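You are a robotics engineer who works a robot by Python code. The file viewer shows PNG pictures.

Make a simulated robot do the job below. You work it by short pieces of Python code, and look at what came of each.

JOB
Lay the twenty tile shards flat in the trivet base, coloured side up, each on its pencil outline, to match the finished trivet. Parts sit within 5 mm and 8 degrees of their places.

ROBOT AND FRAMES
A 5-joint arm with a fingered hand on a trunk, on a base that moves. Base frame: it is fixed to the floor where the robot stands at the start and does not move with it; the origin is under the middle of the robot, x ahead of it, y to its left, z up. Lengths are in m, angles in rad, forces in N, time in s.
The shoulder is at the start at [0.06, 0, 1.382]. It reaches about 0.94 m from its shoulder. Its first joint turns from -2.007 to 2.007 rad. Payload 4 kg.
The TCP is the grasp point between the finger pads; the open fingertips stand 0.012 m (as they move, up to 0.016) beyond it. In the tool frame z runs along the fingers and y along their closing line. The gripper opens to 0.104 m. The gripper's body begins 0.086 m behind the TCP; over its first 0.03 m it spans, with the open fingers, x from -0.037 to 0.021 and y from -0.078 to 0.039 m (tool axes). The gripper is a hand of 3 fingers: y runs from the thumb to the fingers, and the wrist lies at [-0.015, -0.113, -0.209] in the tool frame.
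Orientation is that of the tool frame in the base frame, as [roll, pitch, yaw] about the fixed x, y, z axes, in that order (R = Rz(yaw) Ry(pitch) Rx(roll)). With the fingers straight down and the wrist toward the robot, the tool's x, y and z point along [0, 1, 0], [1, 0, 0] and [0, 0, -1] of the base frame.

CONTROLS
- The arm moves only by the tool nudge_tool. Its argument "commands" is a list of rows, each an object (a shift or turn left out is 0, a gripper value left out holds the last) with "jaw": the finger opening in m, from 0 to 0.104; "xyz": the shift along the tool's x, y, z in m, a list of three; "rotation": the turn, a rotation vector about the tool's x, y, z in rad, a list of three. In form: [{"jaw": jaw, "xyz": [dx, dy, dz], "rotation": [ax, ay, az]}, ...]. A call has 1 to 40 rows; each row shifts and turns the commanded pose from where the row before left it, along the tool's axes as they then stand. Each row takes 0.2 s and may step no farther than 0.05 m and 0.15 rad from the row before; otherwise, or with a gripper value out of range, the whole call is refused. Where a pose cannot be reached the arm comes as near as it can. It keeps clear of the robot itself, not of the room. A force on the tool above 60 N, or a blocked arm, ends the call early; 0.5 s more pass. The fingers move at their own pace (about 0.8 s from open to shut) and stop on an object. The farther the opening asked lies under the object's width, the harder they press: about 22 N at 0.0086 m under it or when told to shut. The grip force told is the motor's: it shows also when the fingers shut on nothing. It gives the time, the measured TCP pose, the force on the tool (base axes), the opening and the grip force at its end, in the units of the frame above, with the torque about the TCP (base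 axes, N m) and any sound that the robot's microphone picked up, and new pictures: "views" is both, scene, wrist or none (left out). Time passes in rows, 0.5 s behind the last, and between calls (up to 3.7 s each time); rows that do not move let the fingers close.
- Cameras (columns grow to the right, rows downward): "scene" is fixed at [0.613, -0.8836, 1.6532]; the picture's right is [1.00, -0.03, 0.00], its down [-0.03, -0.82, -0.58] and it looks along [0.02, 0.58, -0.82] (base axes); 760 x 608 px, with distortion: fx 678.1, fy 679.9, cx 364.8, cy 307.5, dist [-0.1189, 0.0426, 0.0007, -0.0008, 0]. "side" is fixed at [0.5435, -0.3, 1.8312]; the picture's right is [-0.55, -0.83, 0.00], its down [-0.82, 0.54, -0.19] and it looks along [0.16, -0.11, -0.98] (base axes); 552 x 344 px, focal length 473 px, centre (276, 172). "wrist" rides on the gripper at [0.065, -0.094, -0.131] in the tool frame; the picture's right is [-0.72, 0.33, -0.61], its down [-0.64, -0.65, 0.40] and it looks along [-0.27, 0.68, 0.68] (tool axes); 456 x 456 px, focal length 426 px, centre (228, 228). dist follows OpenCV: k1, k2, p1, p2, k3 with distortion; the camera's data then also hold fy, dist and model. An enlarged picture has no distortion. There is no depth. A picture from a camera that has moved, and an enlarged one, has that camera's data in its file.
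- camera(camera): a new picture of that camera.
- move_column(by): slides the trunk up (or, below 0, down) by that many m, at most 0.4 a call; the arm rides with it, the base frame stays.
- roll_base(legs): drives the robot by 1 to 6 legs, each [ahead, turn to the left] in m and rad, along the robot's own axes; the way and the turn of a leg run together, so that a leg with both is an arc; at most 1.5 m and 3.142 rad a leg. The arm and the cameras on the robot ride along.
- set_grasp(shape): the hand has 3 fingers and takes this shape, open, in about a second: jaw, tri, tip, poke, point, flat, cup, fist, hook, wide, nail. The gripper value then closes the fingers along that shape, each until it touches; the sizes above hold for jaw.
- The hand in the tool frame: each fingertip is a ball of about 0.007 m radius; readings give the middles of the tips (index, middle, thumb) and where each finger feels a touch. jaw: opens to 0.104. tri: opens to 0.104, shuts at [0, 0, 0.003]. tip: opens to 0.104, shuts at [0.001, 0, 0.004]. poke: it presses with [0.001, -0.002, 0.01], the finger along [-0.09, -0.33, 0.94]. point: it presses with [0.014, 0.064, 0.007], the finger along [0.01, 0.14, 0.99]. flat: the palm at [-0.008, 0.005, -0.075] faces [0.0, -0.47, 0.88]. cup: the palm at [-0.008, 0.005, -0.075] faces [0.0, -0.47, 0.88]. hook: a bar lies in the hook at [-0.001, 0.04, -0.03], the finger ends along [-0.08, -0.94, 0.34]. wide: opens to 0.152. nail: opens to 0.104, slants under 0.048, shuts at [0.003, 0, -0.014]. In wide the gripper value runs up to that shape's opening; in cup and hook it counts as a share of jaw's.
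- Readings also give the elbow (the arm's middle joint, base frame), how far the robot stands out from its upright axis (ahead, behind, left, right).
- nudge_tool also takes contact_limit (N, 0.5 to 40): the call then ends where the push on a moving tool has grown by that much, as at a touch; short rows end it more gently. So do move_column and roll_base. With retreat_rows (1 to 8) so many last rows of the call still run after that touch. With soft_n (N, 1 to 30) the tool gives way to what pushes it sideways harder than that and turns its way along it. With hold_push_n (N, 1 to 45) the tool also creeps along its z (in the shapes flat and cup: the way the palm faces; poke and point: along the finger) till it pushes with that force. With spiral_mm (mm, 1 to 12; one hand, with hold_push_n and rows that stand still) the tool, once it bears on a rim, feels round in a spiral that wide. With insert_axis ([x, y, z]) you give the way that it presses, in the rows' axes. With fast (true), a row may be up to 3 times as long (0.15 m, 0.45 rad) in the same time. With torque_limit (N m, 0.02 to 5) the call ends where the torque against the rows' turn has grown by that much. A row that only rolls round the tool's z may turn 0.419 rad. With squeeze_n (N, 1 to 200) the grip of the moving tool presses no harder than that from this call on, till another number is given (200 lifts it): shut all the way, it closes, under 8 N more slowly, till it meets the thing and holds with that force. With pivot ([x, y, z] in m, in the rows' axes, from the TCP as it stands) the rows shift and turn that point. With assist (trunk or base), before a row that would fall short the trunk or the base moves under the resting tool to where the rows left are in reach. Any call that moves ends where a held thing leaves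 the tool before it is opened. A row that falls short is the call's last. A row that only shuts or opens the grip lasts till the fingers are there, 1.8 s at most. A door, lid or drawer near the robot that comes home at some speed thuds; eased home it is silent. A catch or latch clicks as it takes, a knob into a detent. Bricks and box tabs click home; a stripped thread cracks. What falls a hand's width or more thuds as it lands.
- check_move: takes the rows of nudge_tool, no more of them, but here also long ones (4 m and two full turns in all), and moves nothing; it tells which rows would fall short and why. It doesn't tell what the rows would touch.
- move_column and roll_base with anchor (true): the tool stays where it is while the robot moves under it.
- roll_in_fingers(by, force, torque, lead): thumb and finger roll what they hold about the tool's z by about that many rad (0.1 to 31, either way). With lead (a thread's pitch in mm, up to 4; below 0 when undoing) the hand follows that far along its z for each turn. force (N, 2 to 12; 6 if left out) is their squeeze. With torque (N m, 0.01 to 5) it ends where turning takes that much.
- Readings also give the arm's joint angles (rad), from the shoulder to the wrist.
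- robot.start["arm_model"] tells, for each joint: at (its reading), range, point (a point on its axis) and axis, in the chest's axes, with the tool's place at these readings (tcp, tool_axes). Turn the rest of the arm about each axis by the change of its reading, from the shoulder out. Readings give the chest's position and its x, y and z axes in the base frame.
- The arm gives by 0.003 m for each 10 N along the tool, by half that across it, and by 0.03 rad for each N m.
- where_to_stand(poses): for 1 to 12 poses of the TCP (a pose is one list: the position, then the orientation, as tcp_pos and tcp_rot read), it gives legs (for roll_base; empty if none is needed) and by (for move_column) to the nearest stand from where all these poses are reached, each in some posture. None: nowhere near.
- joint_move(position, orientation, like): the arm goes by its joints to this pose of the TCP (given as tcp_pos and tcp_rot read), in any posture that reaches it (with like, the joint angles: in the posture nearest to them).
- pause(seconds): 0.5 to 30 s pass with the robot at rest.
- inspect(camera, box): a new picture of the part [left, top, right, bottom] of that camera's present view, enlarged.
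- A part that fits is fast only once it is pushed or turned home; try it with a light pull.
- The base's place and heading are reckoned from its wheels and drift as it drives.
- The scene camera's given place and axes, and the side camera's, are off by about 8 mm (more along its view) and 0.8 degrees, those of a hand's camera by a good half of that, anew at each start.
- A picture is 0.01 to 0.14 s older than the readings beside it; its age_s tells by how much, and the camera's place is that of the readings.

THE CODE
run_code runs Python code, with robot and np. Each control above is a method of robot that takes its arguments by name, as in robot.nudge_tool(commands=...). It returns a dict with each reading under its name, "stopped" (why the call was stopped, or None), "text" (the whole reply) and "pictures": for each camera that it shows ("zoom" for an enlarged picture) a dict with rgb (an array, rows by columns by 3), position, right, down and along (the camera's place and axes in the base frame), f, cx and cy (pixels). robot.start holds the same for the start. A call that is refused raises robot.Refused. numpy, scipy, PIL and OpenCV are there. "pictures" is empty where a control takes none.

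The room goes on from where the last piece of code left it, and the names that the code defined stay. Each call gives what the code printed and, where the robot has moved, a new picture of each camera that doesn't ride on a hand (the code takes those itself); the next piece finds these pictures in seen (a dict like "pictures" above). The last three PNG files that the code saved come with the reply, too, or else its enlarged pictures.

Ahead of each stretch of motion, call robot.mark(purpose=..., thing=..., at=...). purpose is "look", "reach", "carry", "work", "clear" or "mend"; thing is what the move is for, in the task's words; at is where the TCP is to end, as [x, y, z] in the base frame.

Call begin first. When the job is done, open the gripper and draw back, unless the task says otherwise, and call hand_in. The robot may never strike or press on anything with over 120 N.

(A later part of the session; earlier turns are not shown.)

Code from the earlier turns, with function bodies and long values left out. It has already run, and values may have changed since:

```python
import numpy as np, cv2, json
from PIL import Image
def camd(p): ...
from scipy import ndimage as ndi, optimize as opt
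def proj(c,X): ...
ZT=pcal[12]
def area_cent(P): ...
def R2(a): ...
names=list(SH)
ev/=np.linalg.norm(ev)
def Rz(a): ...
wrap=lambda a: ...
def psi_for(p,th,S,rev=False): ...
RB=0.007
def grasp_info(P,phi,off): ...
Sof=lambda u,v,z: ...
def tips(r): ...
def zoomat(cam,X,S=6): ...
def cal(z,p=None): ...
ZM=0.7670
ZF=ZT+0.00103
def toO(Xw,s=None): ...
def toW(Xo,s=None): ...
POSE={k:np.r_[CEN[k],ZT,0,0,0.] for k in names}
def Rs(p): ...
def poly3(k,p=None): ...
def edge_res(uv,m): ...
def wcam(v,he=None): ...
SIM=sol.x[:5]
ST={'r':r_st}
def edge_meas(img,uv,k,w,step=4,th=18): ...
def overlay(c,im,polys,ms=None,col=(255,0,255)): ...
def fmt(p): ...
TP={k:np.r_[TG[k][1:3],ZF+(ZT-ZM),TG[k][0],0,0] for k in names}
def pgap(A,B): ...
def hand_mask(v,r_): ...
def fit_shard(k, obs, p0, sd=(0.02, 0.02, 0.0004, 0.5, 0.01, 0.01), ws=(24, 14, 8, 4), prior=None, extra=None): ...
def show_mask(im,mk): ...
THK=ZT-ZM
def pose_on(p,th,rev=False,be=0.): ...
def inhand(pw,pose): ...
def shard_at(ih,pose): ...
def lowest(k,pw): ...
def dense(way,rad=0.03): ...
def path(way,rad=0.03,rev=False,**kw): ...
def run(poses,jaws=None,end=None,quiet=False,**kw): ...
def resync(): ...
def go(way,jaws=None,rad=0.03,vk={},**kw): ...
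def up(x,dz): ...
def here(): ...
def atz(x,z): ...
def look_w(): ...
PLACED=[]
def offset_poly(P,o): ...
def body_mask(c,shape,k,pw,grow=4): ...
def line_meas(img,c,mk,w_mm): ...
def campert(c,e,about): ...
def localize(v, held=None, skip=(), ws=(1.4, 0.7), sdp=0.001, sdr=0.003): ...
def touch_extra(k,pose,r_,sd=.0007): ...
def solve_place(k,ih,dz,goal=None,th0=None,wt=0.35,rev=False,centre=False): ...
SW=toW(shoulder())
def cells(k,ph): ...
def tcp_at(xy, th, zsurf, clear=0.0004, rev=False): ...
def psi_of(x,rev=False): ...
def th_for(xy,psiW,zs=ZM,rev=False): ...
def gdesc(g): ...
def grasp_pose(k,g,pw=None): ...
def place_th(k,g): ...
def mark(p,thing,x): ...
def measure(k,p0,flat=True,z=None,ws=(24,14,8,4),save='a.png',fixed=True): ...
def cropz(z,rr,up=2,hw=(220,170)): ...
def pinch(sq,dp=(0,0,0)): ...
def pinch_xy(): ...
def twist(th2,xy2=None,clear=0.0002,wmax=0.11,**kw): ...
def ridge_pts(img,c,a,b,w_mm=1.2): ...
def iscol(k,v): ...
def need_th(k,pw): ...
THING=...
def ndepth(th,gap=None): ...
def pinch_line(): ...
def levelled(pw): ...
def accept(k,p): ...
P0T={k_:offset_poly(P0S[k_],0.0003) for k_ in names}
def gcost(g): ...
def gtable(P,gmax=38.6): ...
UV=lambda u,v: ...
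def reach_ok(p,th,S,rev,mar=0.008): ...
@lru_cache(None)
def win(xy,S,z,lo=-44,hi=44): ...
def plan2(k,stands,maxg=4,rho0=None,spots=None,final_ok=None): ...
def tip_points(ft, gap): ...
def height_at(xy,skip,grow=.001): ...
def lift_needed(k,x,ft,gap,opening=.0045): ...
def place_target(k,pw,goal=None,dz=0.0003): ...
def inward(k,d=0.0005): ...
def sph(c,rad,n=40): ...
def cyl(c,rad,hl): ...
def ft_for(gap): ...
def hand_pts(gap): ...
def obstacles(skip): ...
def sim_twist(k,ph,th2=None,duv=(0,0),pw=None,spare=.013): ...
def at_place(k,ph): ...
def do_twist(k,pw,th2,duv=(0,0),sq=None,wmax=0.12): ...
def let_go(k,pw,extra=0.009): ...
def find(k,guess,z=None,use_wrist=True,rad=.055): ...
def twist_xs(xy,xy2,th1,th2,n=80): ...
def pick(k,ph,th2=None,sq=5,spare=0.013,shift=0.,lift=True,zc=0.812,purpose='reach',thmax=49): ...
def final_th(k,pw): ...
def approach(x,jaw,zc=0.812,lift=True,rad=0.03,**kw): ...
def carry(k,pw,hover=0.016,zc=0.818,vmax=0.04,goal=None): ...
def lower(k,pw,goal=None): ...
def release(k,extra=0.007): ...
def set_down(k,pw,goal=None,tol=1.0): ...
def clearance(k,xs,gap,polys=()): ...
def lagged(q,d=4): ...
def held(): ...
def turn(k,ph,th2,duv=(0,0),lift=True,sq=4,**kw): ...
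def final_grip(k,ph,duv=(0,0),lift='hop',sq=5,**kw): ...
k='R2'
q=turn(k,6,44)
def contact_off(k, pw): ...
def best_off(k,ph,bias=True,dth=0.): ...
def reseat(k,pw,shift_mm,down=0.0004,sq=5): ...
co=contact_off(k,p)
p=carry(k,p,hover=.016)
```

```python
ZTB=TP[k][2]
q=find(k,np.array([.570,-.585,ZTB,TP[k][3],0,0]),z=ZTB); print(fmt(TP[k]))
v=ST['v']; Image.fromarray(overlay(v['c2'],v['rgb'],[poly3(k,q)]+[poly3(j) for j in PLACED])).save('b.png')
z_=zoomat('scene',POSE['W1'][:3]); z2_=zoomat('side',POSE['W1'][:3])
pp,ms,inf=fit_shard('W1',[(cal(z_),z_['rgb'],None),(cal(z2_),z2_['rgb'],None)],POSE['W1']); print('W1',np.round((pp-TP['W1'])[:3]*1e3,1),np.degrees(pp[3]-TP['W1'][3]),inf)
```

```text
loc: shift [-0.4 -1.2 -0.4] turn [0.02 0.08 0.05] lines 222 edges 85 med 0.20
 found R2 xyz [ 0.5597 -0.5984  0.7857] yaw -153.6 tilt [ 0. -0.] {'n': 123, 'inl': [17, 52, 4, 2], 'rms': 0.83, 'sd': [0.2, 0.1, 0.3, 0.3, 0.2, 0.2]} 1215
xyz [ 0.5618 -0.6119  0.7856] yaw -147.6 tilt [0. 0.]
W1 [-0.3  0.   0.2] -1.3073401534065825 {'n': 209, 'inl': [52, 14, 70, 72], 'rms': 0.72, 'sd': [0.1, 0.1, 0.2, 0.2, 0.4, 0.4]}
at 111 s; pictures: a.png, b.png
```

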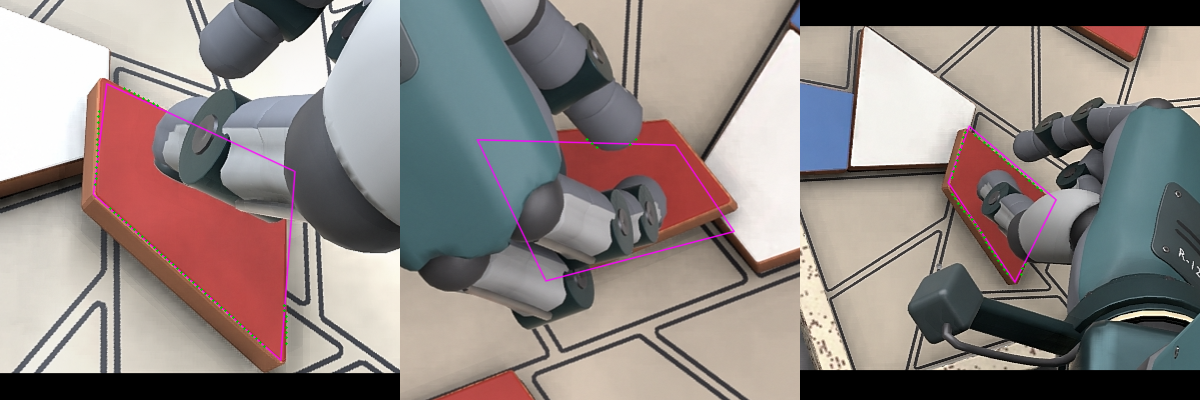

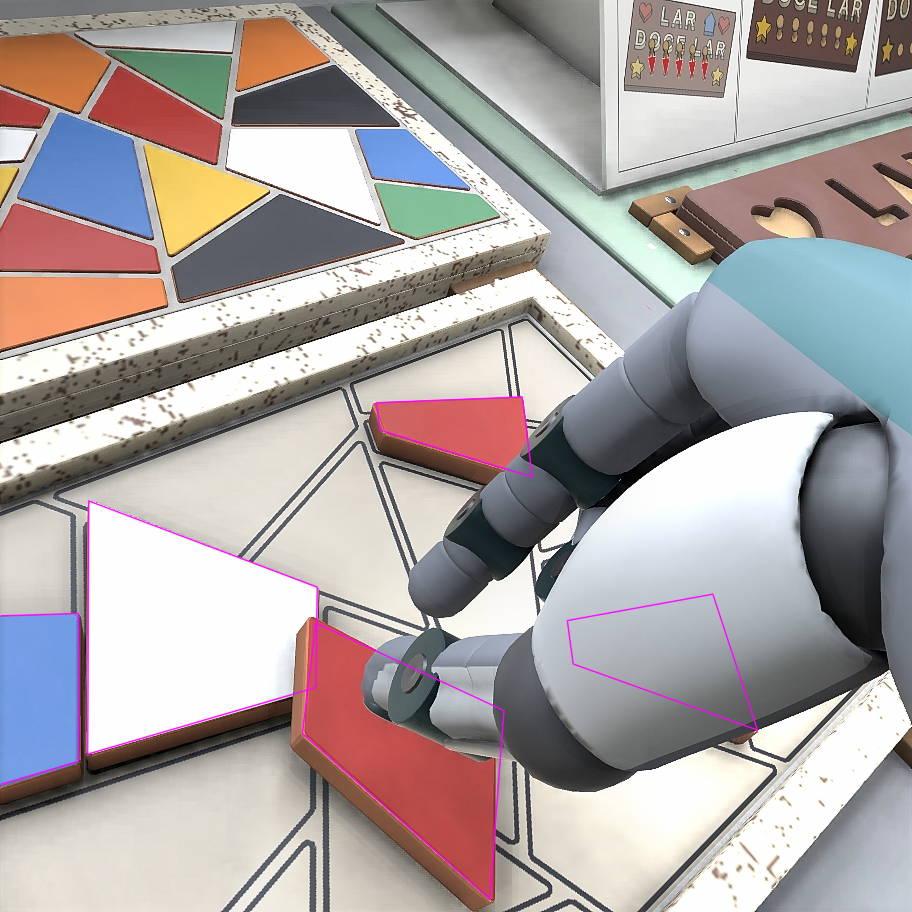

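```python
q0=q.copy(); q0[2]+=.004; q0[4:]=np.radians([6,-6])
q=measure(k,q0,flat=False,ws=(30,20,12,6)); 
for _ in range(2):
    obs=[(ST['v']['c2'],ST['v']['rgb'],ST['v']['mk'])]+[(cal(z_),z_['rgb'],None) for z_ in(zoomat('scene',q[:3]),zoomat('side',q[:3]))]
    q,ms,inf=fit_shard(k,obs,q,sd=(.01,.01,.006,.3,.2,.2),ws=(20,12,6,4)); print(fmt(q),inf,[len(m) for m in ms],'lowest',(lowest(k,q)-ZF)*1e3)
def crop(im,c,p,h=200): 
    uv=proj(c,p[:3])[0]; return cv2.warpAffine(im,np.array([[1,0,h-uv[0]],[0,1,h-uv[1]]]),(2*h,2*h))
Image.fromarray(np.hstack([crop(overlay(c,im,[poly3(k,q)],[m]),c,q) for (c,im,_),m in zip(obs,ms)])).save('a.png')
print((poly3(k,q)[:,2]-ZF-THK)*1e3)
```

```text
loc: shift [-0.4 -1.2 -0.4] turn [0.02 0.08 0.05] lines 218 edges 84 med 0.20
  R2 xyz [ 0.5593 -0.596   0.7904] yaw -149.6 tilt [ 5.4 -9.4] | d [-0.5  2.3  0.8] 4.0 {'n': 175, 'inl': [47, 68, 13, 44], 'rms': 0.44, 'sd': [0.1, 0.1, 0.2, 0.3, 0.7, 0.5], 'per cam': [78, 39, 58]}
xyz [ 0.5593 -0.596   0.7904] yaw -149.6 tilt [ 5.6 -9.6] {'n': 175, 'inl': [48, 68, 14, 44], 'rms': 0.5, 'sd': [0.1, 0.1, 0.2, 0.3, 0.7, 0.6]} [78, 39, 58] lowest 0.6480861951092542
xyz [ 0.5592 -0.596   0.7904] yaw -149.7 tilt [ 5.4 -9.5] {'n': 175, 'inl': [47, 68, 13, 44], 'rms': 0.49, 'sd': [0.1, 0.1, 0.2, 0.3, 0.7, 0.5]} [78, 39, 58] lowest 0.670199604962507
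[10.12635679  9.36142495  0.51272389  0.76591022]
at 111 s; pictures: a.png
```

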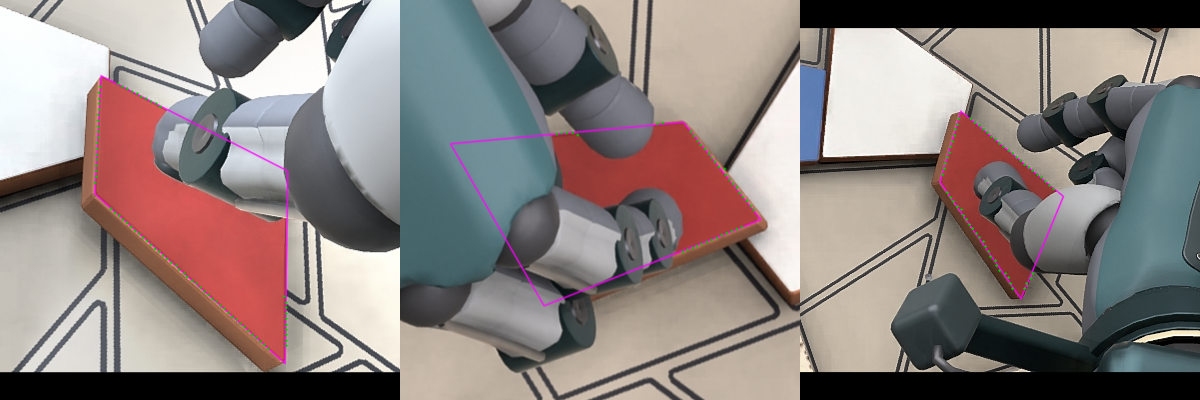

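```python
g=best_off(k,72); ST['gap']=g['w']
xy=(q[:3]+Rs(q)@np.r_[g['mid'],-.003])[:2]; th=th_for(xy,g['phi']+q[3],ZF); x=tcp_at(xy,th,ZF,0.0024); x[:3]-=ST['v']['e'][:3]*.7
print(gdesc(g),np.degrees(th),lift_needed(k,x,ft_for(g['w']+.012),g['w'],0.001)*1e3)
mark('mend',THING[k],x)
h=here(); ps=path([atz(x,x[2]+.02),x],rad=.008,vmax=.012); r=run(ps,[g['w']+.012]+[None]*(len(ps)-1),end=x)
r=pinch(3.5); p=measure(k,q,flat=False); print(contact_off(k,p))
```

```text
g 12 com 0.3 mar 17.1 w 33.3 27.74557666711527 [-2.65597251 -2.65597251]
t 112.2 n7 err [-0.1  0.2 -0.3] [0.2 0.2 0.1] F [0.3, 0.2, -0.1] w 0.0447 g 0.1 tips [[0.0, 28.9, 4.5], [-0.3, -31.4, 3.0]]   
t 113.5 n1 err [-0.  -0.  -0.2] [0.2 0.2 0.1] F [-0.3, -0.7, -0.2] w 0.0283 g 3.6 tips [[0.6, 22.8, 3.8], [-0.5, -22.3, 2.6]] touch [[0.2, 18.2, 3.9], None, [-0.5, -16.2, 2.4]]  {'mean force': [0.24, 0.14, 0.18]}
  loc: shift [-0.9 -0.8 -0.5] turn [0.03 0.13 0.09] lines 269 edges 95 med 0.20
  R2 xyz [ 0.5591 -0.5972  0.7901] yaw -150.2 tilt [  5.9 -10. ] | d [-0.2 -1.2 -0.4] -0.5 {'n': 188, 'inl': [47, 49, 7, 64], 'rms': 0.61, 'sd': [0.1, 0.1, 0.1, 0.2, 0.4, 0.4], 'per cam': [59, 77, 52]}
(np.float64(-0.21622713955963688), np.float64(12.875821022305077))
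at 113 s; pictures: scene, side, a.png
```

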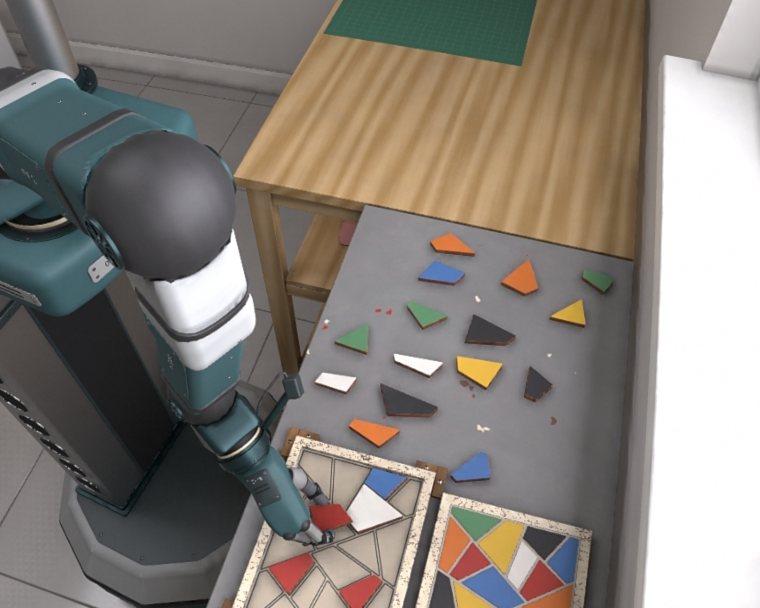

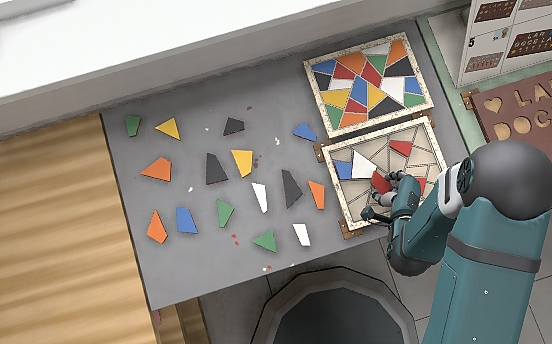

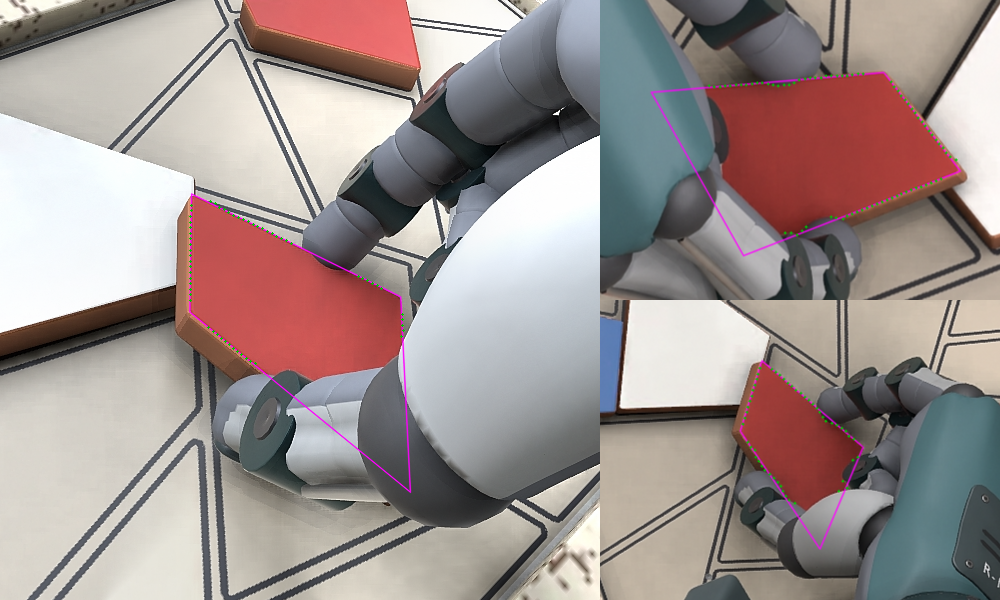

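```python
x=place_target(k,p); h=here(); ih=inhand(p,ST['cmd']); mark('carry',THING[k],x)
ps=path([up(h,.008),atz(x,h[2]+.008),atz(x,h[2]+.004)],rad=.004,vmax=.008,v0=.3,v1=.3)
r=run(ps,[0.0]+[None]*(len(ps)-1),end=atz(x,h[2]+.004),squeeze_n=2.2)
p=measure(k,shard_at(ih,ST['cmd']),flat=False,save='b.png')
if not r['stopped']: p=set_down(k,p)
```

```text
swing -11.1 deg, th 27.7 -> 23.5, shift [  2.9 -14.6  -1.7] tips need [-0.2  0.2] bottom over floor at release 3.0 mm
t 115.2 n6 err [-0.8 -1.4 -0.1] [-0.1 -0.  -0. ] F [-0.6, 0.0, -0.1] w 0.0299 g 2.3 tips [[0.6, 22.8, 3.8], [-0.5, -22.3, 2.6]] touch [[0.2, 16.5, 2.7], None, [-2.1, -16.6, 3.4]]  
  loc: shift [-1.  -1.6 -0.1] turn [-0.13 -0.02  0.04] lines 228 edges 87 med 0.26
  R2 xyz [ 0.5615 -0.6126  0.7946] yaw -146.3 tilt [ 5.4 -6. ] | d [-0.1 -0.6  0.5] 1.2 {'n': 180, 'inl': [50, 44, 6, 66], 'rms': 0.75, 'sd': [0.1, 0.1, 0.2, 0.3, 0.5, 0.5], 'per cam': [61, 71, 48]}
  swing -7.2 deg, th 23.5 -> 24.7, shift [ 0.   0.6 -6.1] tips need [-0.3  0.2] bottom over floor at release 3.2 mm
t 116.3 n3 err [ 1.  -0.6  1. ] [0.1 0.1 0.2] F [0.0, -0.3, -0.8] w 0.0299 g 2.5 tips [[0.6, 22.8, 3.8], [-0.5, -22.3, 2.6]] touch [[-0.1, 16.7, 2.9], None, [-1.4, -16.0, 3.8]]  
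  loc: shift [ 0.1 -0.7 -0.1] turn [-0.01  0.03  0.14] lines 256 edges 91 med 0.25
  R2 xyz [ 0.5629 -0.6111  0.7886] yaw -147.2 tilt [ 5.5 -5.1] | d [1.4 0.9 0.2] 0.1 {'n': 181, 'inl': [49, 42, 2, 58], 'rms': 0.66, 'sd': [0.1, 0.1, 0.1, 0.2, 0.4, 0.5], 'per cam': [60, 72, 49]}
  held: off goal [1.3 0.9 0.2] lowest -0.0
  swing -6.3 deg, th 24.7 -> 24.7, shift [-1.3 -0.9 -0. ] tips need [-0.3  0.2] bottom over floor at release 3.1 mm
t 116.8 n1 err [ 1.5 -0.  -0.2] [0.  0.2 0.2] F [0.8, -0.5, -0.5] w 0.0299 g 2.6 tips [[0.6, 22.8, 3.8], [-0.5, -22.3, 2.6]] touch [[-0.1, 16.4, 2.8], None, [-2.0, -15.8, 3.0]]  
  loc: shift [-0.2 -0.7  0.1] turn [-0.06  0.06  0.23] lines 244 edges 90 med 0.25
  R2 xyz [ 0.5612 -0.6119  0.7887] yaw -147.2 tilt [ 5.3 -5.4] | d [-0.4  0.   0.1] 0.2 {'n': 181, 'inl': [49, 39, 6, 63], 'rms': 0.83, 'sd': [0.1, 0.1, 0.1, 0.3, 0.4, 0.4], 'per cam': [60, 72, 49]}
  held: off goal [-0.4  0.   0.2] lowest 0.1
t 118.1 n1 err [ 1.4 -0.  -0.2] [0.  0.2 0.2] F [0.0, -0.2, -0.3] w 0.0395 g 0.0 tips [[0.5, 27.6, 4.4], [-0.3, -28.7, 2.8]]   {'mean force': [0.23, -0.15, -0.11]}
  loc: shift [-0.3 -0.7  0.1] turn [-0.06  0.06  0.21] lines 250 edges 89 med 0.21
  R2 xyz [ 0.5611 -0.612   0.7861] yaw -147.4 tilt [1.4 0.3] | d [-0.8 -0.1  0.5] 0.2 {'n': 200, 'inl': [31, 52, 4, 87], 'rms': 0.6, 'sd': [0.1, 0.1, 0.1, 0.2, 0.4, 0.4], 'per cam': [74, 77, 49]}
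  released: off [-0.8 -0.1  0.5] 0.2 deg
  loc: shift [-0.3 -0.7  0.1] turn [-0.06  0.06  0.21] lines 250 edges 89 med 0.22
  R2 xyz [ 0.5612 -0.612   0.7858] yaw -147.6 tilt [0.2 0.1] | d [0.1 0.  0.2] -0.2 {'n': 200, 'inl': [31, 53, 4, 81], 'rms': 0.77, 'sd': [0.1, 0.1, 0.1, 0.2, 0.2, 0.2], 'per cam': [74, 77, 49]}
R2 placed, off [-0.7 -0.1] mm -0.0 deg 5
at 118 s; pictures: scene, side, b.png, a.png
```

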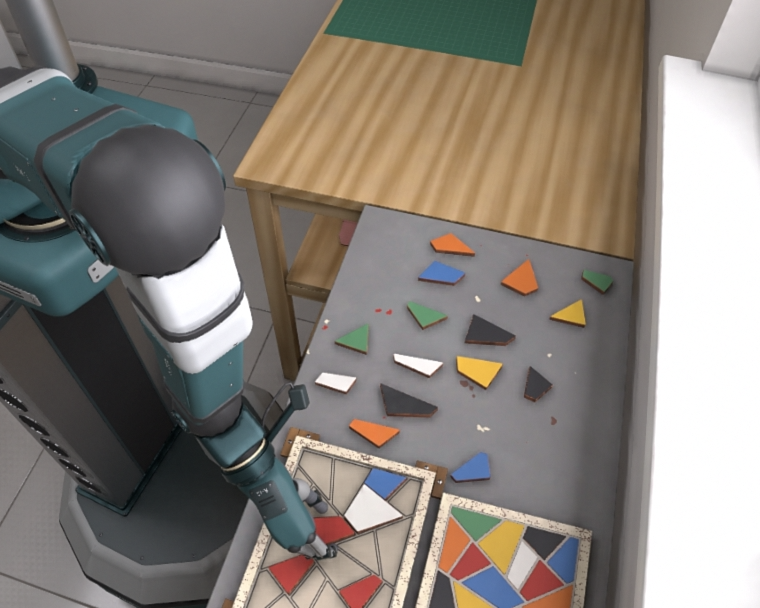

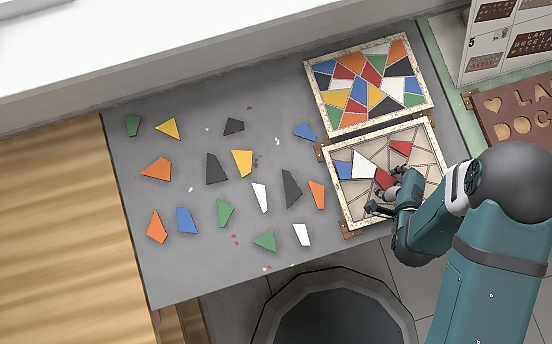

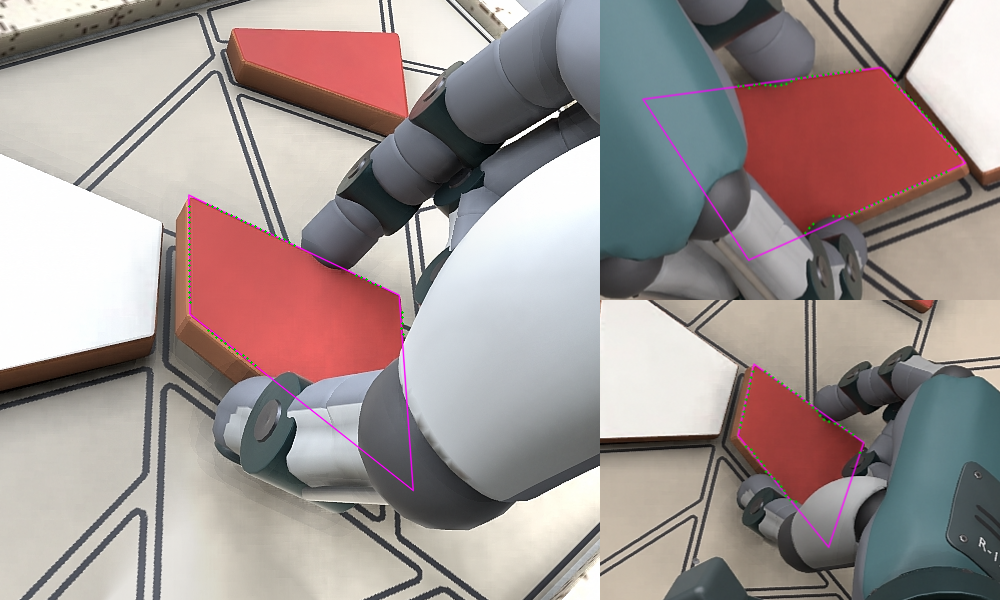

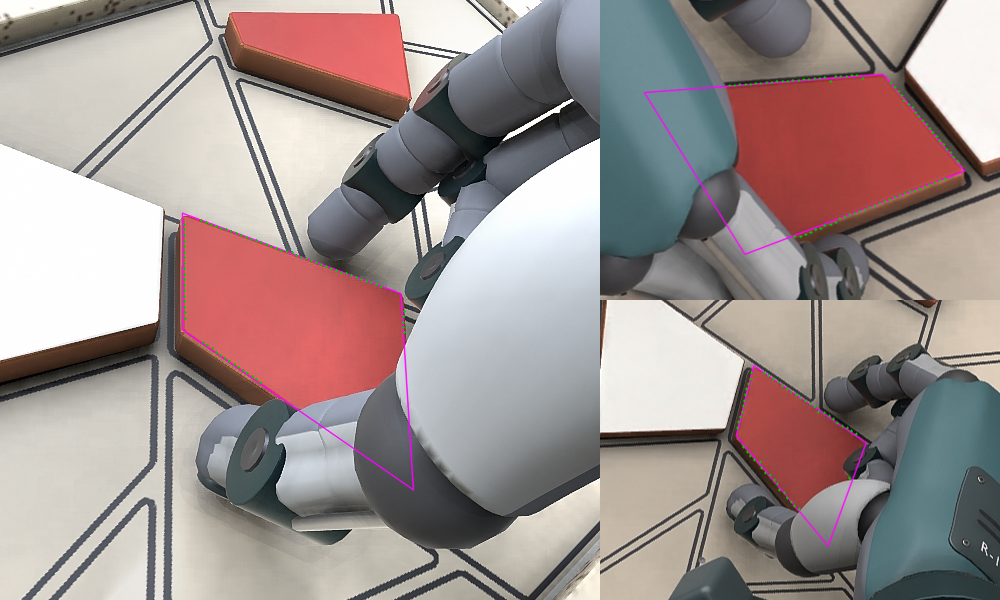

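```python
def families(k):
    out={}
    for ph in range(0,180):
        for off in np.arange(-0.006,0.0061,0.0005):
            g=grasp_info(P0T[k],np.radians(ph),off)
            if g is None or g['mar']<0.0035: continue
            c=np.degrees(g['g'])+max(0,g['com']*1e3-.5)*4+max(0,6-g['mar']*1e3)*2; key=tuple(sorted(g['edges']))
            if key not in out or c<out[key][0]: out[key]=(c,ph,g)
    return [(ph,g) for c,ph,g in sorted(out.values(),key=lambda t:t[0]) if c<40]
FAM={k_:families(k_) for k_ in names if k_ not in PLACED}
def th_at(xy,psi,S):
    p=np.r_[xy,ZT]
    try: t=opt.brentq(lambda t:wrap(psi_for(p,t,S)[0]-psi),-1.1,1.1)
    except ValueError: return None
    if abs(wrap(psi_for(p,t,S)[0]-psi))>.01: return None
    return '%d%s'%(round(np.degrees(t)),'' if reach_ok(p,t,S,0,.002) else '!')
STS=[SW,Sof(.65,-.26,1.2),Sof(.85,-.26,1.2)]
for k_,F in FAM.items():
    print(k_)
    for ph,g in F:
        s_='   %3d %-30s'%(ph,gdesc(g))
        for S in STS:
            pk=[(sg,th_at(POSE[k_][:2],np.radians(ph+sg),S)) for sg in(0,180)]; pl=[(sg,th_at(TP[k_][:2],np.radians(ph+sg)+TP[k_][3],S)) for sg in(0,180)]
            f=lambda l:','.join(('a' if a==0 else 'b')+b for a,b in l if b) or '-'
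            s_+=' | %6s > %-6s'%(f(pk),f(pl))
        print(s_)
```

```text
G1
   149 g 12 com 0.4 mar 7.2 w 47.7    |    b35 > -      |      - > -      |      - > a-39  
    57 g 15 com 0.2 mar 14.6 w 27.9   |   a-51 > a-1    |  a-28! > a23    |  a-20! > a52   
    15 g 33 com 0.3 mar 3.8 w 38.2    |    a-5 > a37    |    a6! > -      |   a12! > -     
Y1
    96 g 24 com 0.3 mar 15.6 w 32.5   |      - > -      |      - > b-34   |      - > b-12  
   148 g 28 com 0.3 mar 11.2 w 35.7   |    b30 > -      |      - > -      |      - > -     
    34 g 39 com 0.3 mar 14.4 w 42.3   |   a-24 > b-7    |  a-10! > b15    |   a-3! > b43   
K1
    52 g 11 com 0.3 mar 5.7 w 42.3    |      - > b-14   |   a-34 > b8     |  a-21! > -     
   146 g 18 com 0.1 mar 13.2 w 31.9   |    b20 > -      |    b48 > -      |      - > -     
    12 g 30 com 0.4 mar 7.1 w 35.1    |   a-15 > b15    |     a0 > -      |    a9! > -     
B2
   110 g 16 com 0.4 mar 15.8 w 28.6   |    b48 > b-20   |      - > -      |      - > -     
    20 g 19 com 0.5 mar 5.1 w 53.3    |   a-38 > -      |   a-13 > -      |    a-1 > -     
   154 g 28 com 0.7 mar 3.8 w 36.2    |     b2 > -      |    b22 > -      |    b44 > b-2   
Y2
    75 g 13 com 0.0 mar 21.1 w 37.0   |      - > b-8    |      - > b13    |   a-52 > b44   
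   171 g 18 com 0.2 mar 11.3 w 58.4   |    b-3 > -      |    b15 > -      |    b29 > b-51  
   122 g 35 com 0.7 mar 5.6 w 47.0    |    b44 > -      |      - > b-21   |      - > b-1   
O1
   124 g 9 com 0.5 mar 7.2 w 48.4     |      - > a20    |      - > -      |      - > -     
    30 g 26 com 0.5 mar 13.6 w 50.7   |   a-14 > -      |   a-2! > -      |    a4! > b6    
   159 g 27 com 0.1 mar 12.0 w 44.1   |    b25 > a-6    |    b52 > -      |      - > -     
K2
    70 g 15 com 0.2 mar 29.2 w 37.5   |      - > a-13   |   a-49 > a13    |  a-32! > a35   
   150 g 25 com 0.4 mar 6.1 w 65.0    |    b25 > -      |    b63 > -      |      - > a-34  
    17 g 39 com 0.7 mar 6.0 w 55.2    |   a-11 > -      |     a3 > -      |   a12! > -     
W2
    69 g 8 com 0.4 mar 21.2 w 20.8    |      - > b-13   |   a-48 > -      |   a-29 > -     
   160 g 26 com 0.4 mar 5.8 w 65.2    |    b10 > -      |    b37 > -      |      - > b-35  
K3
    75 g 12 com 0.4 mar 20.6 w 32.9   |      - > a-27   |      - > a-3    |   a-42 > a13   
   162 g 28 com 0.3 mar 8.3 w 74.8    |     b2 > -      |    b26 > -      |    b51 > -     
O2
    64 g 12 com 0.3 mar 16.3 w 25.9   |      - > a-14   |   a-58 > a5     |   a-29 > a25   
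   151 g 26 com 0.2 mar 6.0 w 58.3    |     b4 > -      |    b35 > -      |      - > -     
O3
    99 g 17 com 0.0 mar 6.8 w 37.8    |      - > -      |      - > -      |      - > a-23  
    61 g 21 com 0.0 mar 10.8 w 34.6   |   a-35 > -      |   a-19 > a-10   |  a-13! > a6    
    21 g 22 com 0.4 mar 3.7 w 47.0    |    a-1 > a-10   |    a11 > -      |   a18! > a50   
B3
    70 g 9 com 0.0 mar 18.5 w 35.4    |      - > -      |   a-31 > -      |  a-22! > b-27  
   139 g 5 com 0.3 mar 4.1 w 52.7     |      - > a14    |      - > -      |      - > -     
G2
    46 g 19 com 0.2 mar 13.7 w 30.0   |   a-34 > -      |   a-13 > -      |    a-5 > -     
   137 g 22 com 0.4 mar 4.3 w 54.1    |    b52 > a-13   |      - > a6     |      - > a28   
    90 g 26 com 0.1 mar 6.0 w 35.0    |      - > a22    |      - > -      |   a-57 > -     
G3
    94 g 27 com 0.2 mar 14.9 w 34.1   |      - > -      |      - > -      |   a-59 > b-40  
   148 g 28 com 0.2 mar 14.3 w 34.3   |      - > a12    |      - > -      |      - > -     
    32 g 37 com 0.1 mar 17.3 w 39.7   |      - > -      |    a-2 > b-6    |     a7 > b12   
W3
    74 g 5 com 0.1 mar 19.3 w 22.4    |      - > a-14   |   a-52 > a9     |   a-29 > a38   
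   149 g 6 com 0.6 mar 3.5 w 47.6     |      - > -      |      - > -      |      - > a-26
at 118 s; pictures: none, as the robot has not moved
```

```python
for ph in(52,54,56): sim_twist('G1',ph,duv=(.0,-.012)); at_place('G1',ph)
for ph in(290,292,294): sim_twist('B2',ph,duv=(-.02,0.01)); at_place('B2',ph)
```

```text
G1 52 g 21 com 0.4 mar 12.4 w 28.1 th -41->3 yaw 0->-47 reach True open [('thumb-Y1', 8.3), ('iDIP-mat', 11.9)] sweep [('thumb-Y1', 11.1), ('iDIP-mat', 11.3)]
   place G1 52 g 21 com 0.4 mar 12.4 w 28.1 th 3 lift [7.1 9.4] reach True
G1 54 g 18 com 0.4 mar 13.2 w 28.0 th -44->1 yaw 0->-47 reach True open [('thumb-Y1', 7.6), ('iDIP-mat', 10.9)] sweep [('iDIP-mat', 10.3), ('thumb-Y1', 10.5)]
   place G1 54 g 18 com 0.4 mar 13.2 w 28.0 th 1 lift [7.1 9.4] reach True
G1 56 g 15 com 0.5 mar 14.0 w 28.0 th -48->0 yaw 0->-47 reach True open [('thumb-Y1', 8.1), ('iDIP-mat', 9.6)] sweep [('iDIP-mat', 9.0), ('thumb-Y1', 10.9)]
   place G1 56 g 15 com 0.5 mar 14.0 w 28.0 th 0 lift [7.1 9.4] reach True
B2 290 g 16 com 0.5 mar 15.7 w 28.6 th 47->-20 yaw -0->75 reach True open [('mPIP-fin', -4.8), ('iDIP-fin', 2.0)] sweep [('mPIP-fin', -4.9), ('iDIP-fin', 5.8)]
   place B2 290 g 16 com 0.5 mar 15.7 w 28.6 th -20 lift [0.  7.1] reach True
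B2 292 g 19 com 0.7 mar 14.7 w 28.8 th 43->-21 yaw -0->75 reach True open [('mPIP-fin', -2.4), ('iDIP-fin', 3.5)] sweep [('mPIP-fin', -3.0), ('iDIP-fin', 6.4)]
   place B2 292 g 19 com 0.7 mar 14.7 w 28.8 th -21 lift [0.  7.1] reach True
B2 294 g 22 com 0.7 mar 13.8 w 29.0 th 40->-23 yaw -0->75 reach True open [('mPIP-fin', -0.4), ('iDIP-fin', 4.7)] sweep [('mPIP-fin', -1.0), ('shard-cleat', 7.1)]
   place B2 294 g 22 com 0.7 mar 13.8 w 29.0 th -23 lift [0.  7.1] reach True
at 118 s; pictures: none, as the robot has not moved
```

```python
def final_grip(k,ph,duv=(0,0),lift='hop',sq=4,**kw):
    ST['comw']=1; p=pick(k,ph,None,sq=sq,lift=lift,**kw); ST['comw']=0
    if p is None or not held(): print('NOT HELD'); return None
    print('  contact off %.1f mm, wedge %.0f'%contact_off(k,p))
    if abs(need_th(k,p)-ST['th'])>np.radians(3): p=do_twist(k,p,final_th(k,p),duv)
    print('  need th %.1f at %.1f;'%(np.degrees(need_th(k,p)),np.degrees(ST['th'])),'contact off %.1f mm, wedge %.0f'%contact_off(k,p)); return p
def final_th(k,pw):
    t=need_th(k,pw); d=t-ST['th']; return t+d*.03+np.sign(d)*np.radians(1.2)*min(1,abs(d)/.3)
def carry(k,pw,hover=0.016,zc=0.806,vmax=0.046,goal=None,sq=2.3):
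    pw=pw.copy(); pw[2]=max(ZT,min(pw[2],ZT+.002)); pw[4:]=0
    th2=need_th(k,pw); h=here(); xy=pinch_xy()
    if abs(th2-h[3])>np.radians(3):
        h2=tcp_at(xy,th2,ZM); h2[2]=h[2]+ndepth(th2)-ndepth(h[3]); dps=wrap(psi_of(h2)-psi_of(h))
        pw[:2]=xy+R2(dps)@(pw[:2]-xy); pw[3]+=dps; ih=inhand(pw,(h2[:3],pose_on(h2[:3],h2[3]))); 
        pre=path([h2],wmax=.08,v0=.3,v1=.3)
    else: h2=h; ih=inhand(pw,ST['cmd']); pre=[]
    x,s_=solve_place(k,ih,hover,th0=h2[3],goal=goal,centre=True,wt=.2); x[4]=0; print('  extra roll %.1f, place th %.1f'%(np.degrees(h2[3]-h[3]),np.degrees(x[3])))
    keep=dict(ST)
    if pre: ST['cmd']=pre[-1]; ST['th'],ST['be']=h2[3],h2[4]
    ps=pre+path([atz(h2,zc),atz(x,zc+.006),x],rad=.022,vmax=vmax,acc=.28,v0=.06,v1=.1); ST.update(keep)
    mark('carry',THING[k],up(x,-hover)); r=run(ps,[0.0]+[None]*(len(ps)-1),end=x,squeeze_n=sq); ST['ih']=ih
    if r['stopped']: return None
    return measure(k,shard_at(ih,ST['cmd']),flat=False)
k='G1'
p=final_grip(k,55,duv=(0,-.012),lift=True,zc=0.815)
```

```text
G1 g 17 com 1.8 mar 12.2 w 28.7 th -46.2 -> 0.8 ('thumb-Y1', 8.7)
t 123.7 n26 err [2.4 0.4 1.1] [-0.2  0.  -0. ] F [0.4, -0.3, 0.3] w 0.0402 g 0.1 tips [[-0.5, 27.5, 4.1], [-0.3, -28.7, 2.8]]   
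  loc: shift [0.4 1.2 1.1] turn [-0.    0.03 -0.  ] lines 0 edges 20 med 0.85
t 125.2 n2 err [1.4 1.4 1.7] [-0.2  0.  -0. ] F [0.0, 0.5, -0.4] w 0.0260 g 4.4 tips [[-0.2, 19.9, 3.3], [-0.9, -20.3, 3.1]] touch [[0.5, 15.1, 4.8], None, [-0.6, -13.4, 4.8]]  
  loc: shift [0. 0. 0.] turn [0. 0. 0.] lines 0 edges 0 med 9.00
  G1 xyz [ 0.9956 -0.2083  0.776 ] yaw -3.7 tilt [-0.1 -0.1] | d [-6.1 -2.   0.2] -3.8 {'n': 35, 'inl': [7, 11, 11, 0, 5], 'rms': 0.72, 'sd': [0.9, 0.4, 0.3, 2.0, 0.2, 0.2], 'per cam': [28, 0, 7]}
  contact off -5.9 mm, wedge 17
t 128.4 n14 err [0.5 0.7 3.3] [ 0.  -0.1 -0.1] F [-0.6, -0.4, 3.6] w 0.0259 g 4.1 tips [[-0.2, 19.9, 3.3], [-0.1, -18.8, 3.5]] touch [[-0.8, 15.3, 4.8], None, [0.6, -14.3, 4.7]]  
  hand turned -46.9
  loc: shift [0. 0. 0.] turn [0. 0. 0.] lines 0 edges 0 med 9.00
  G1 xyz [ 0.9906 -0.2033  0.7757] yaw -43.0 tilt [-0.9 -1.1] | d [ 5.6 -3.3 -0.3] 7.6 {'n': 72, 'inl': [18, 13, 13, 16, 0], 'rms': 0.51, 'sd': [0.2, 0.2, 0.2, 0.7, 0.6, 0.9], 'per cam': [44, 28, 0]}
  need th 3.4 at 0.3; contact off -1.8 mm, wedge 22
at 128 s; pictures: scene, side, a.png
```

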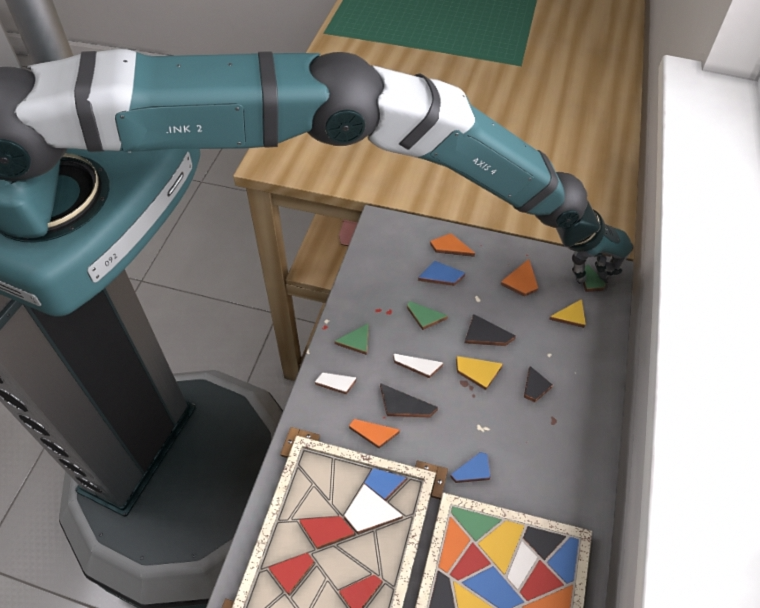

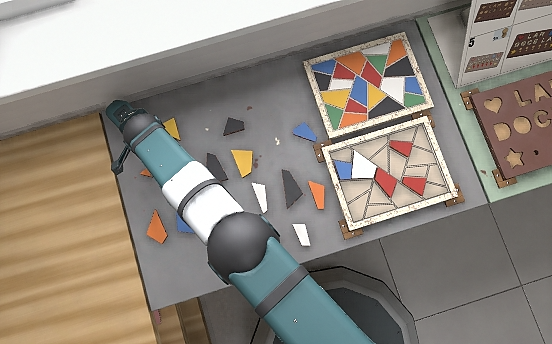

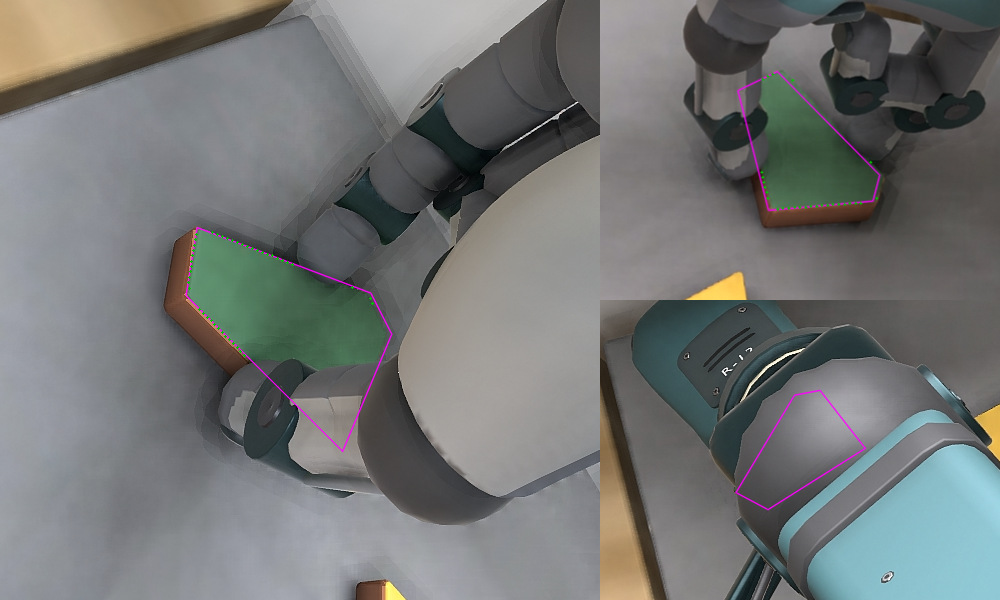

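```python
def measure(k,p0,flat=True,z=None,ws=(24,14,8,4),save='a.png',fixed=True):
    v=look_w(); c2=localize(v,(k,p0)); p0=np.array(p0); weak=len(v['lm'])+sum(map(len,v['sm'].values()))<40
    obs=[(c2,v['rgb'],v['mk'])]
    for cam in('scene','side'):
        z_=zoomat(cam,p0[:3]); obs.append((cal(z_),z_['rgb'],None))
    sd=(.02,.02,.0003,.5,.004,.004) if flat else (.01,.01,.002,.3,.12,.12)
    c=[fit_shard(k,o,p0,sd=(.004,.004,.0004,.15,.03,.03) if not flat else (.004,.004,.0003,.15,.004,.004),ws=ws)[0] for o in(obs[:1],obs)]
    c=[fit_shard(k,obs,q,sd=sd,ws=(8,5,4),prior=p0) for q in c]; p,ms,inf=max(c,key=lambda t:sum(t[2]['inl']))
    if weak and len(ms[1])+len(ms[2])>=20 and len(ms[0])>=15:
        # few landmarks in the wrist view: the shard itself, as the fixed cameras see it, places the hand
        about=toW(v['cmd'][0]); e0=v['e'].copy()
        def res(q):
            cs=[campert(v['c'],np.r_[q[6:],e0[3:]],about),obs[1][0],obs[2][0]]; P=poly3(k,q[:6])
            return np.r_[np.concatenate([edge_res(proj(c_,P),m) for c_,m in zip(cs,ms)])/2,(q[:6]-p0)/np.array(sd),(q[6:]-e0[:3])/.001]
        s=opt.least_squares(res,np.r_[p,e0[:3]],x_scale=[.001]*3+[.03]*3+[.001]*3,loss='soft_l1').x; p=s[:6]; e=np.r_[s[6:],e0[3:]]
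        v['e']=e; v['c2']=campert(v['c'],e,about); v['pose']=(v['cmd'][0]+Rz(SIM[3])@e[:3],v['pose'][1]); obs[0]=(v['c2'],v['rgb'],v['mk']); print('  hand by shard',np.round(e[:3]*1e3,1))
    print(' ',k,fmt(p),'| d',np.round((p-p0)[:3]*1e3,1),'%.1f'%np.degrees(wrap(p[3]-p0[3])),'inl',inf['inl'],'rms',inf['rms'],'cams',[len(m) for m in ms],'sd',inf['sd'])
    if save:
        ims=[overlay(c,im,[poly3(k,p)],[m]) for (c,im,_),m in zip(obs,ms)]
        def crop(im,c):
            uv=proj(c,p[:3])[0]; M=np.array([[1,0,170-uv[0]],[0,1,125-uv[1]]]); return cv2.warpAffine(im,M,(340,250))
        Image.fromarray(np.hstack([ims[0][370:870,160:660],np.vstack([crop(ims[1],obs[1][0]),crop(ims[2],obs[2][0])])])).save(save)
    ST['v']=v; return p
p=measure(k,np.r_[p[:2],ZT,p[3],0,0],ws=(8,4)); print(contact_off(k,p),np.degrees(need_th(k,p)))
if abs(contact_off(k,p)[0])<2.0:
    p=carry(k,p,goal=inward(k),hover=.017)
    if p is not None: x=place_target(k,p,inward(k))
```

```text
loc: shift [0. 0. 0.] turn [0. 0. 0.] lines 0 edges 0 med 9.00
  hand by shard [ 1.2 -0.   0.2]
  G1 xyz [ 0.9915 -0.2031  0.7758] yaw -43.0 tilt [ 0.1 -0.1] | d [0.9 0.2 0. ] -0.0 inl [18, 13, 19, 17, 2] rms 0.97 cams [45, 28, 0] sd [0.2, 0.1, 0.2, 0.6, 0.2, 0.2]
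(np.float64(-1.985519642481626), np.float64(22.327092134411153)) 3.371890825914257
  extra roll 3.0, place th 3.3
t 130.0 n19 err [316.5 366.   -3.6] [ 0.1  0.  40.2] F [-0.2, -0.5, -0.3] w 0.0088 g 0.0 tips [[1.1, 12.1, 4.5], [0.3, -13.8, 3.0]]  stopped in row 7: the held thing left the tool; the commanded pose is now the measured one
at 130 s; pictures: scene, side, a.png
```

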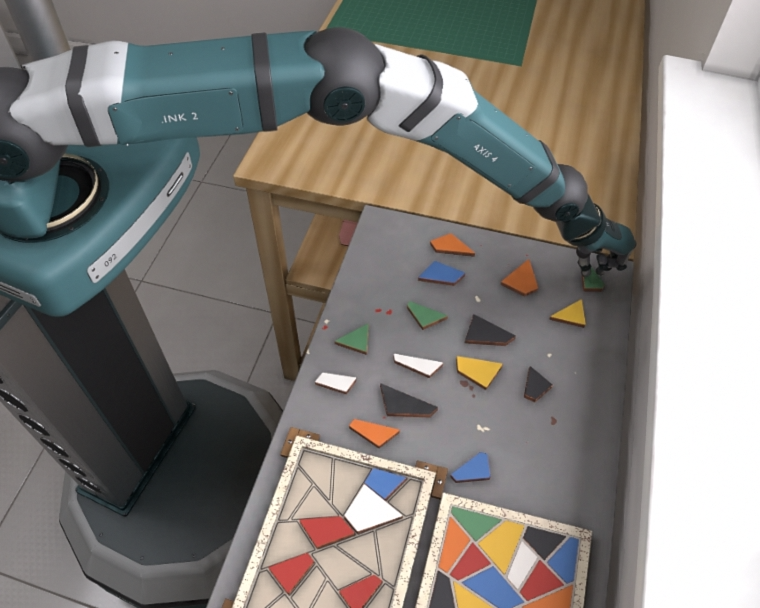

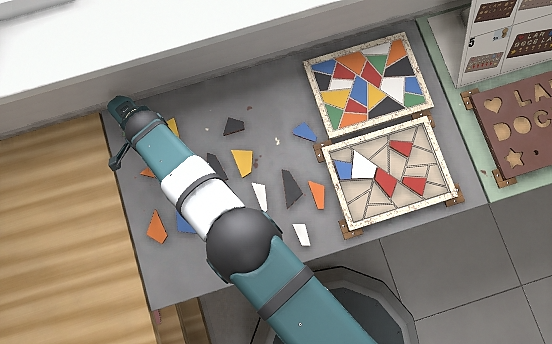

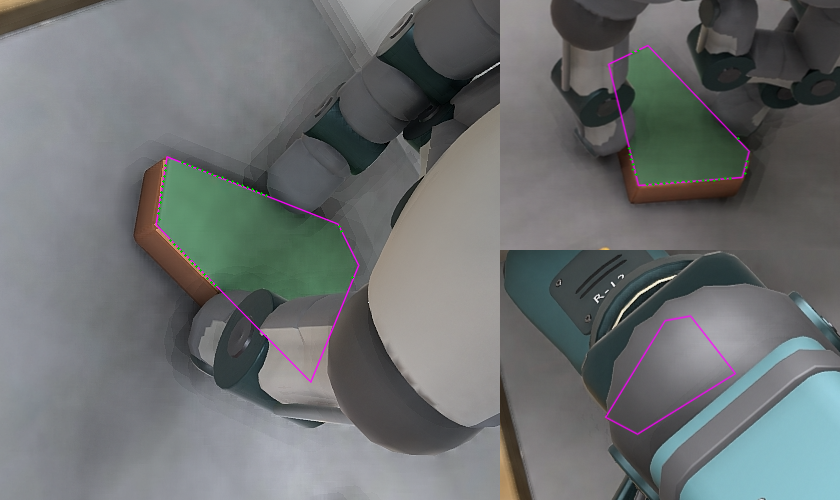

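```python
q=find(k,np.array([.9915,-.203,ZT,np.radians(-46),0,0])); POSE[k]=q
print(here(),ST['r']['fingertips'])
z1=robot.inspect(camera='wrist',box=[150,220,300,370])['pictures']['zoom']['rgb']
uv=proj(wcam(camd(robot.camera(camera='wrist')['pictures']['wrist'])),toO(poly3(k,q)-[0,0,.004])); print(uv)
c_=uv[np.argmin(uv[:,0])]; z2=robot.inspect(camera='wrist',box=[float(c_[0]-20),float(c_[1]-38),float(c_[0]+56),float(c_[1]+38)])['pictures']['zoom']['rgb']
Image.fromarray((255*(np.hstack([z1,z2])/255.)**.7).astype(np.uint8)).save('b.png')
```

```text
loc: shift [-0.8 -0.7  0. ] turn [-0.01  0.01 -0.01] lines 0 edges 9 med 0.56
 found G1 xyz [ 0.9909 -0.2035  0.7757] yaw -49.6 tilt [ 0.  -0.1] {'n': 90, 'inl': [31, 10, 33, 14, 0], 'rms': 0.64, 'sd': [0.2, 0.1, 0.2, 0.5, 0.2, 0.2]} 1199
[ 9.81410088e-01 -1.94357697e-01  7.95430344e-01  5.90972703e-02
 -5.94289804e-04] [[0.0011, 0.0121, 0.0045], [-0.0089, -0.0049, -0.0471], [0.0003, -0.0138, 0.003]]
[[214.17328104 303.03795999]
 [133.09357852 272.93601858]
 [126.29333863 302.22515253]
 [196.36956539 372.15448776]
 [223.2887246  321.51701819]]
at 130 s; pictures: a.png, b.png
```

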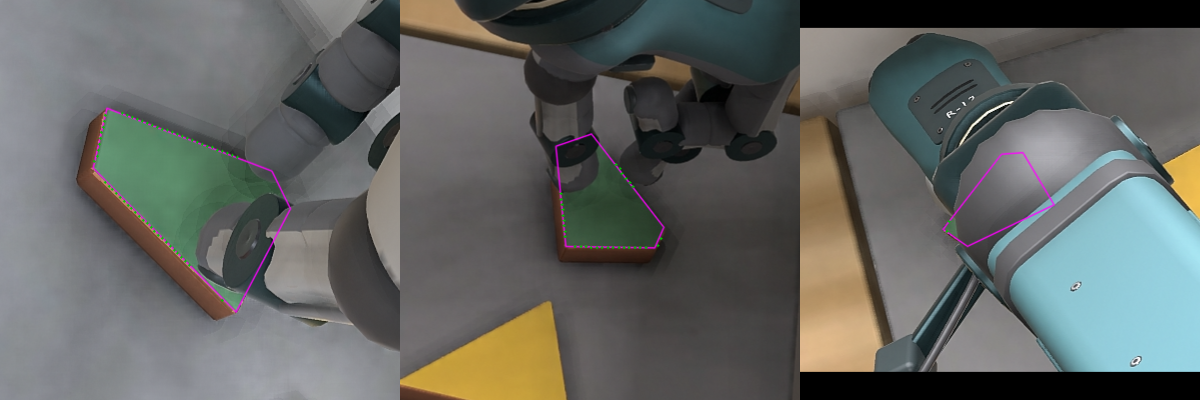

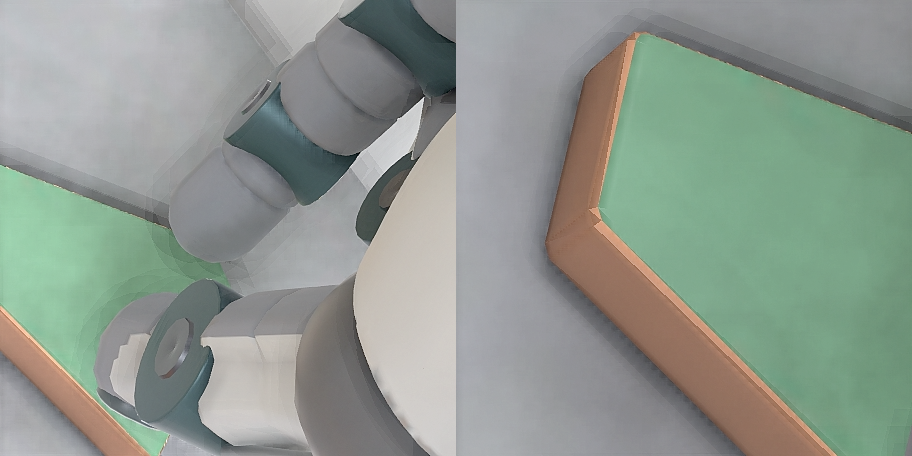

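```python
g=best_off(k,57); ST['gap']=g['w']; x,xy=grasp_pose(k,g); print(gdesc(g),np.degrees([x[3],place_th(k,g)]))
h=here(); b=h.copy(); b[:2]-=0.02*ev
mark('mend',THING[k],x); r=go([b],vk=dict(vmax=.012,v0=.4,v1=.4))
r=robot.set_grasp(shape='nail'); ST['r']=r; print(r['fingertips'],r['gripper_width'])
ps=path([atz(x,0.786)],vmax=.008); r=run(ps+[ps[-1]],[g['w']+.011]+[None]*len(ps),end=atz(x,0.786)); print(r['fingertips'])
v=look_w(); localize(v,None); ST['v']=v
rr=dict(r); rr['tcp_pos']=v['pose'][0]; zc_=zoomat('scene',toW(here()[:3]))
im=v['rgb'].copy()
for X in toW(tips(rr)):
    uv=proj(v['c2'],X)[0]; cv2.circle(im,(int(uv[0]),int(uv[1])),int(v['f']*.007/((X-v['c2']['position'])@v['c2']['along'])),(255,255,0),1,cv2.LINE_AA)
Image.fromarray((255*(np.hstack([im[340:900,200:760],cropz(zc_,rr,2,(280,280))])/255.)**.7).astype(np.uint8)).save('a.png')
```

```text
g 15 com 0.5 mar 14.3 w 28.0 [ 0.88565977 -0.60542745]
t 131.1 n3 err [-0.4  1.9 -0.3] [ 0.2 -0.  -0. ] F [0.4, 0.3, -0.2] w 0.0001 g 2.0 tips [[2.0, 4.0, 4.5], [-0.3, -7.4, 2.7]]   
[[-0.0004, 0.0566, 0.0033], [-0.0085, -0.0037, -0.0483], [-0.0007, -0.055, 0.0027]] 0.0967
t 133.9 n8 err [-0.9  0.4  0.8] [ 0.1  0.2 -0.1] F [0.1, 1.1, -0.7] w 0.0394 g 0.0 tips [[1.2, 26.2, -13.7], [1.0, -27.4, -14.6]]   
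[[0.0012, 0.0262, -0.0137], [-0.0083, -0.0036, -0.0469], [0.001, -0.0274, -0.0146]]
  loc: shift [-0.2  0.5 -0.5] turn [ 0.    0.02 -0.  ] lines 0 edges 26 med 0.87
at 134 s; pictures: scene, side, a.png
```

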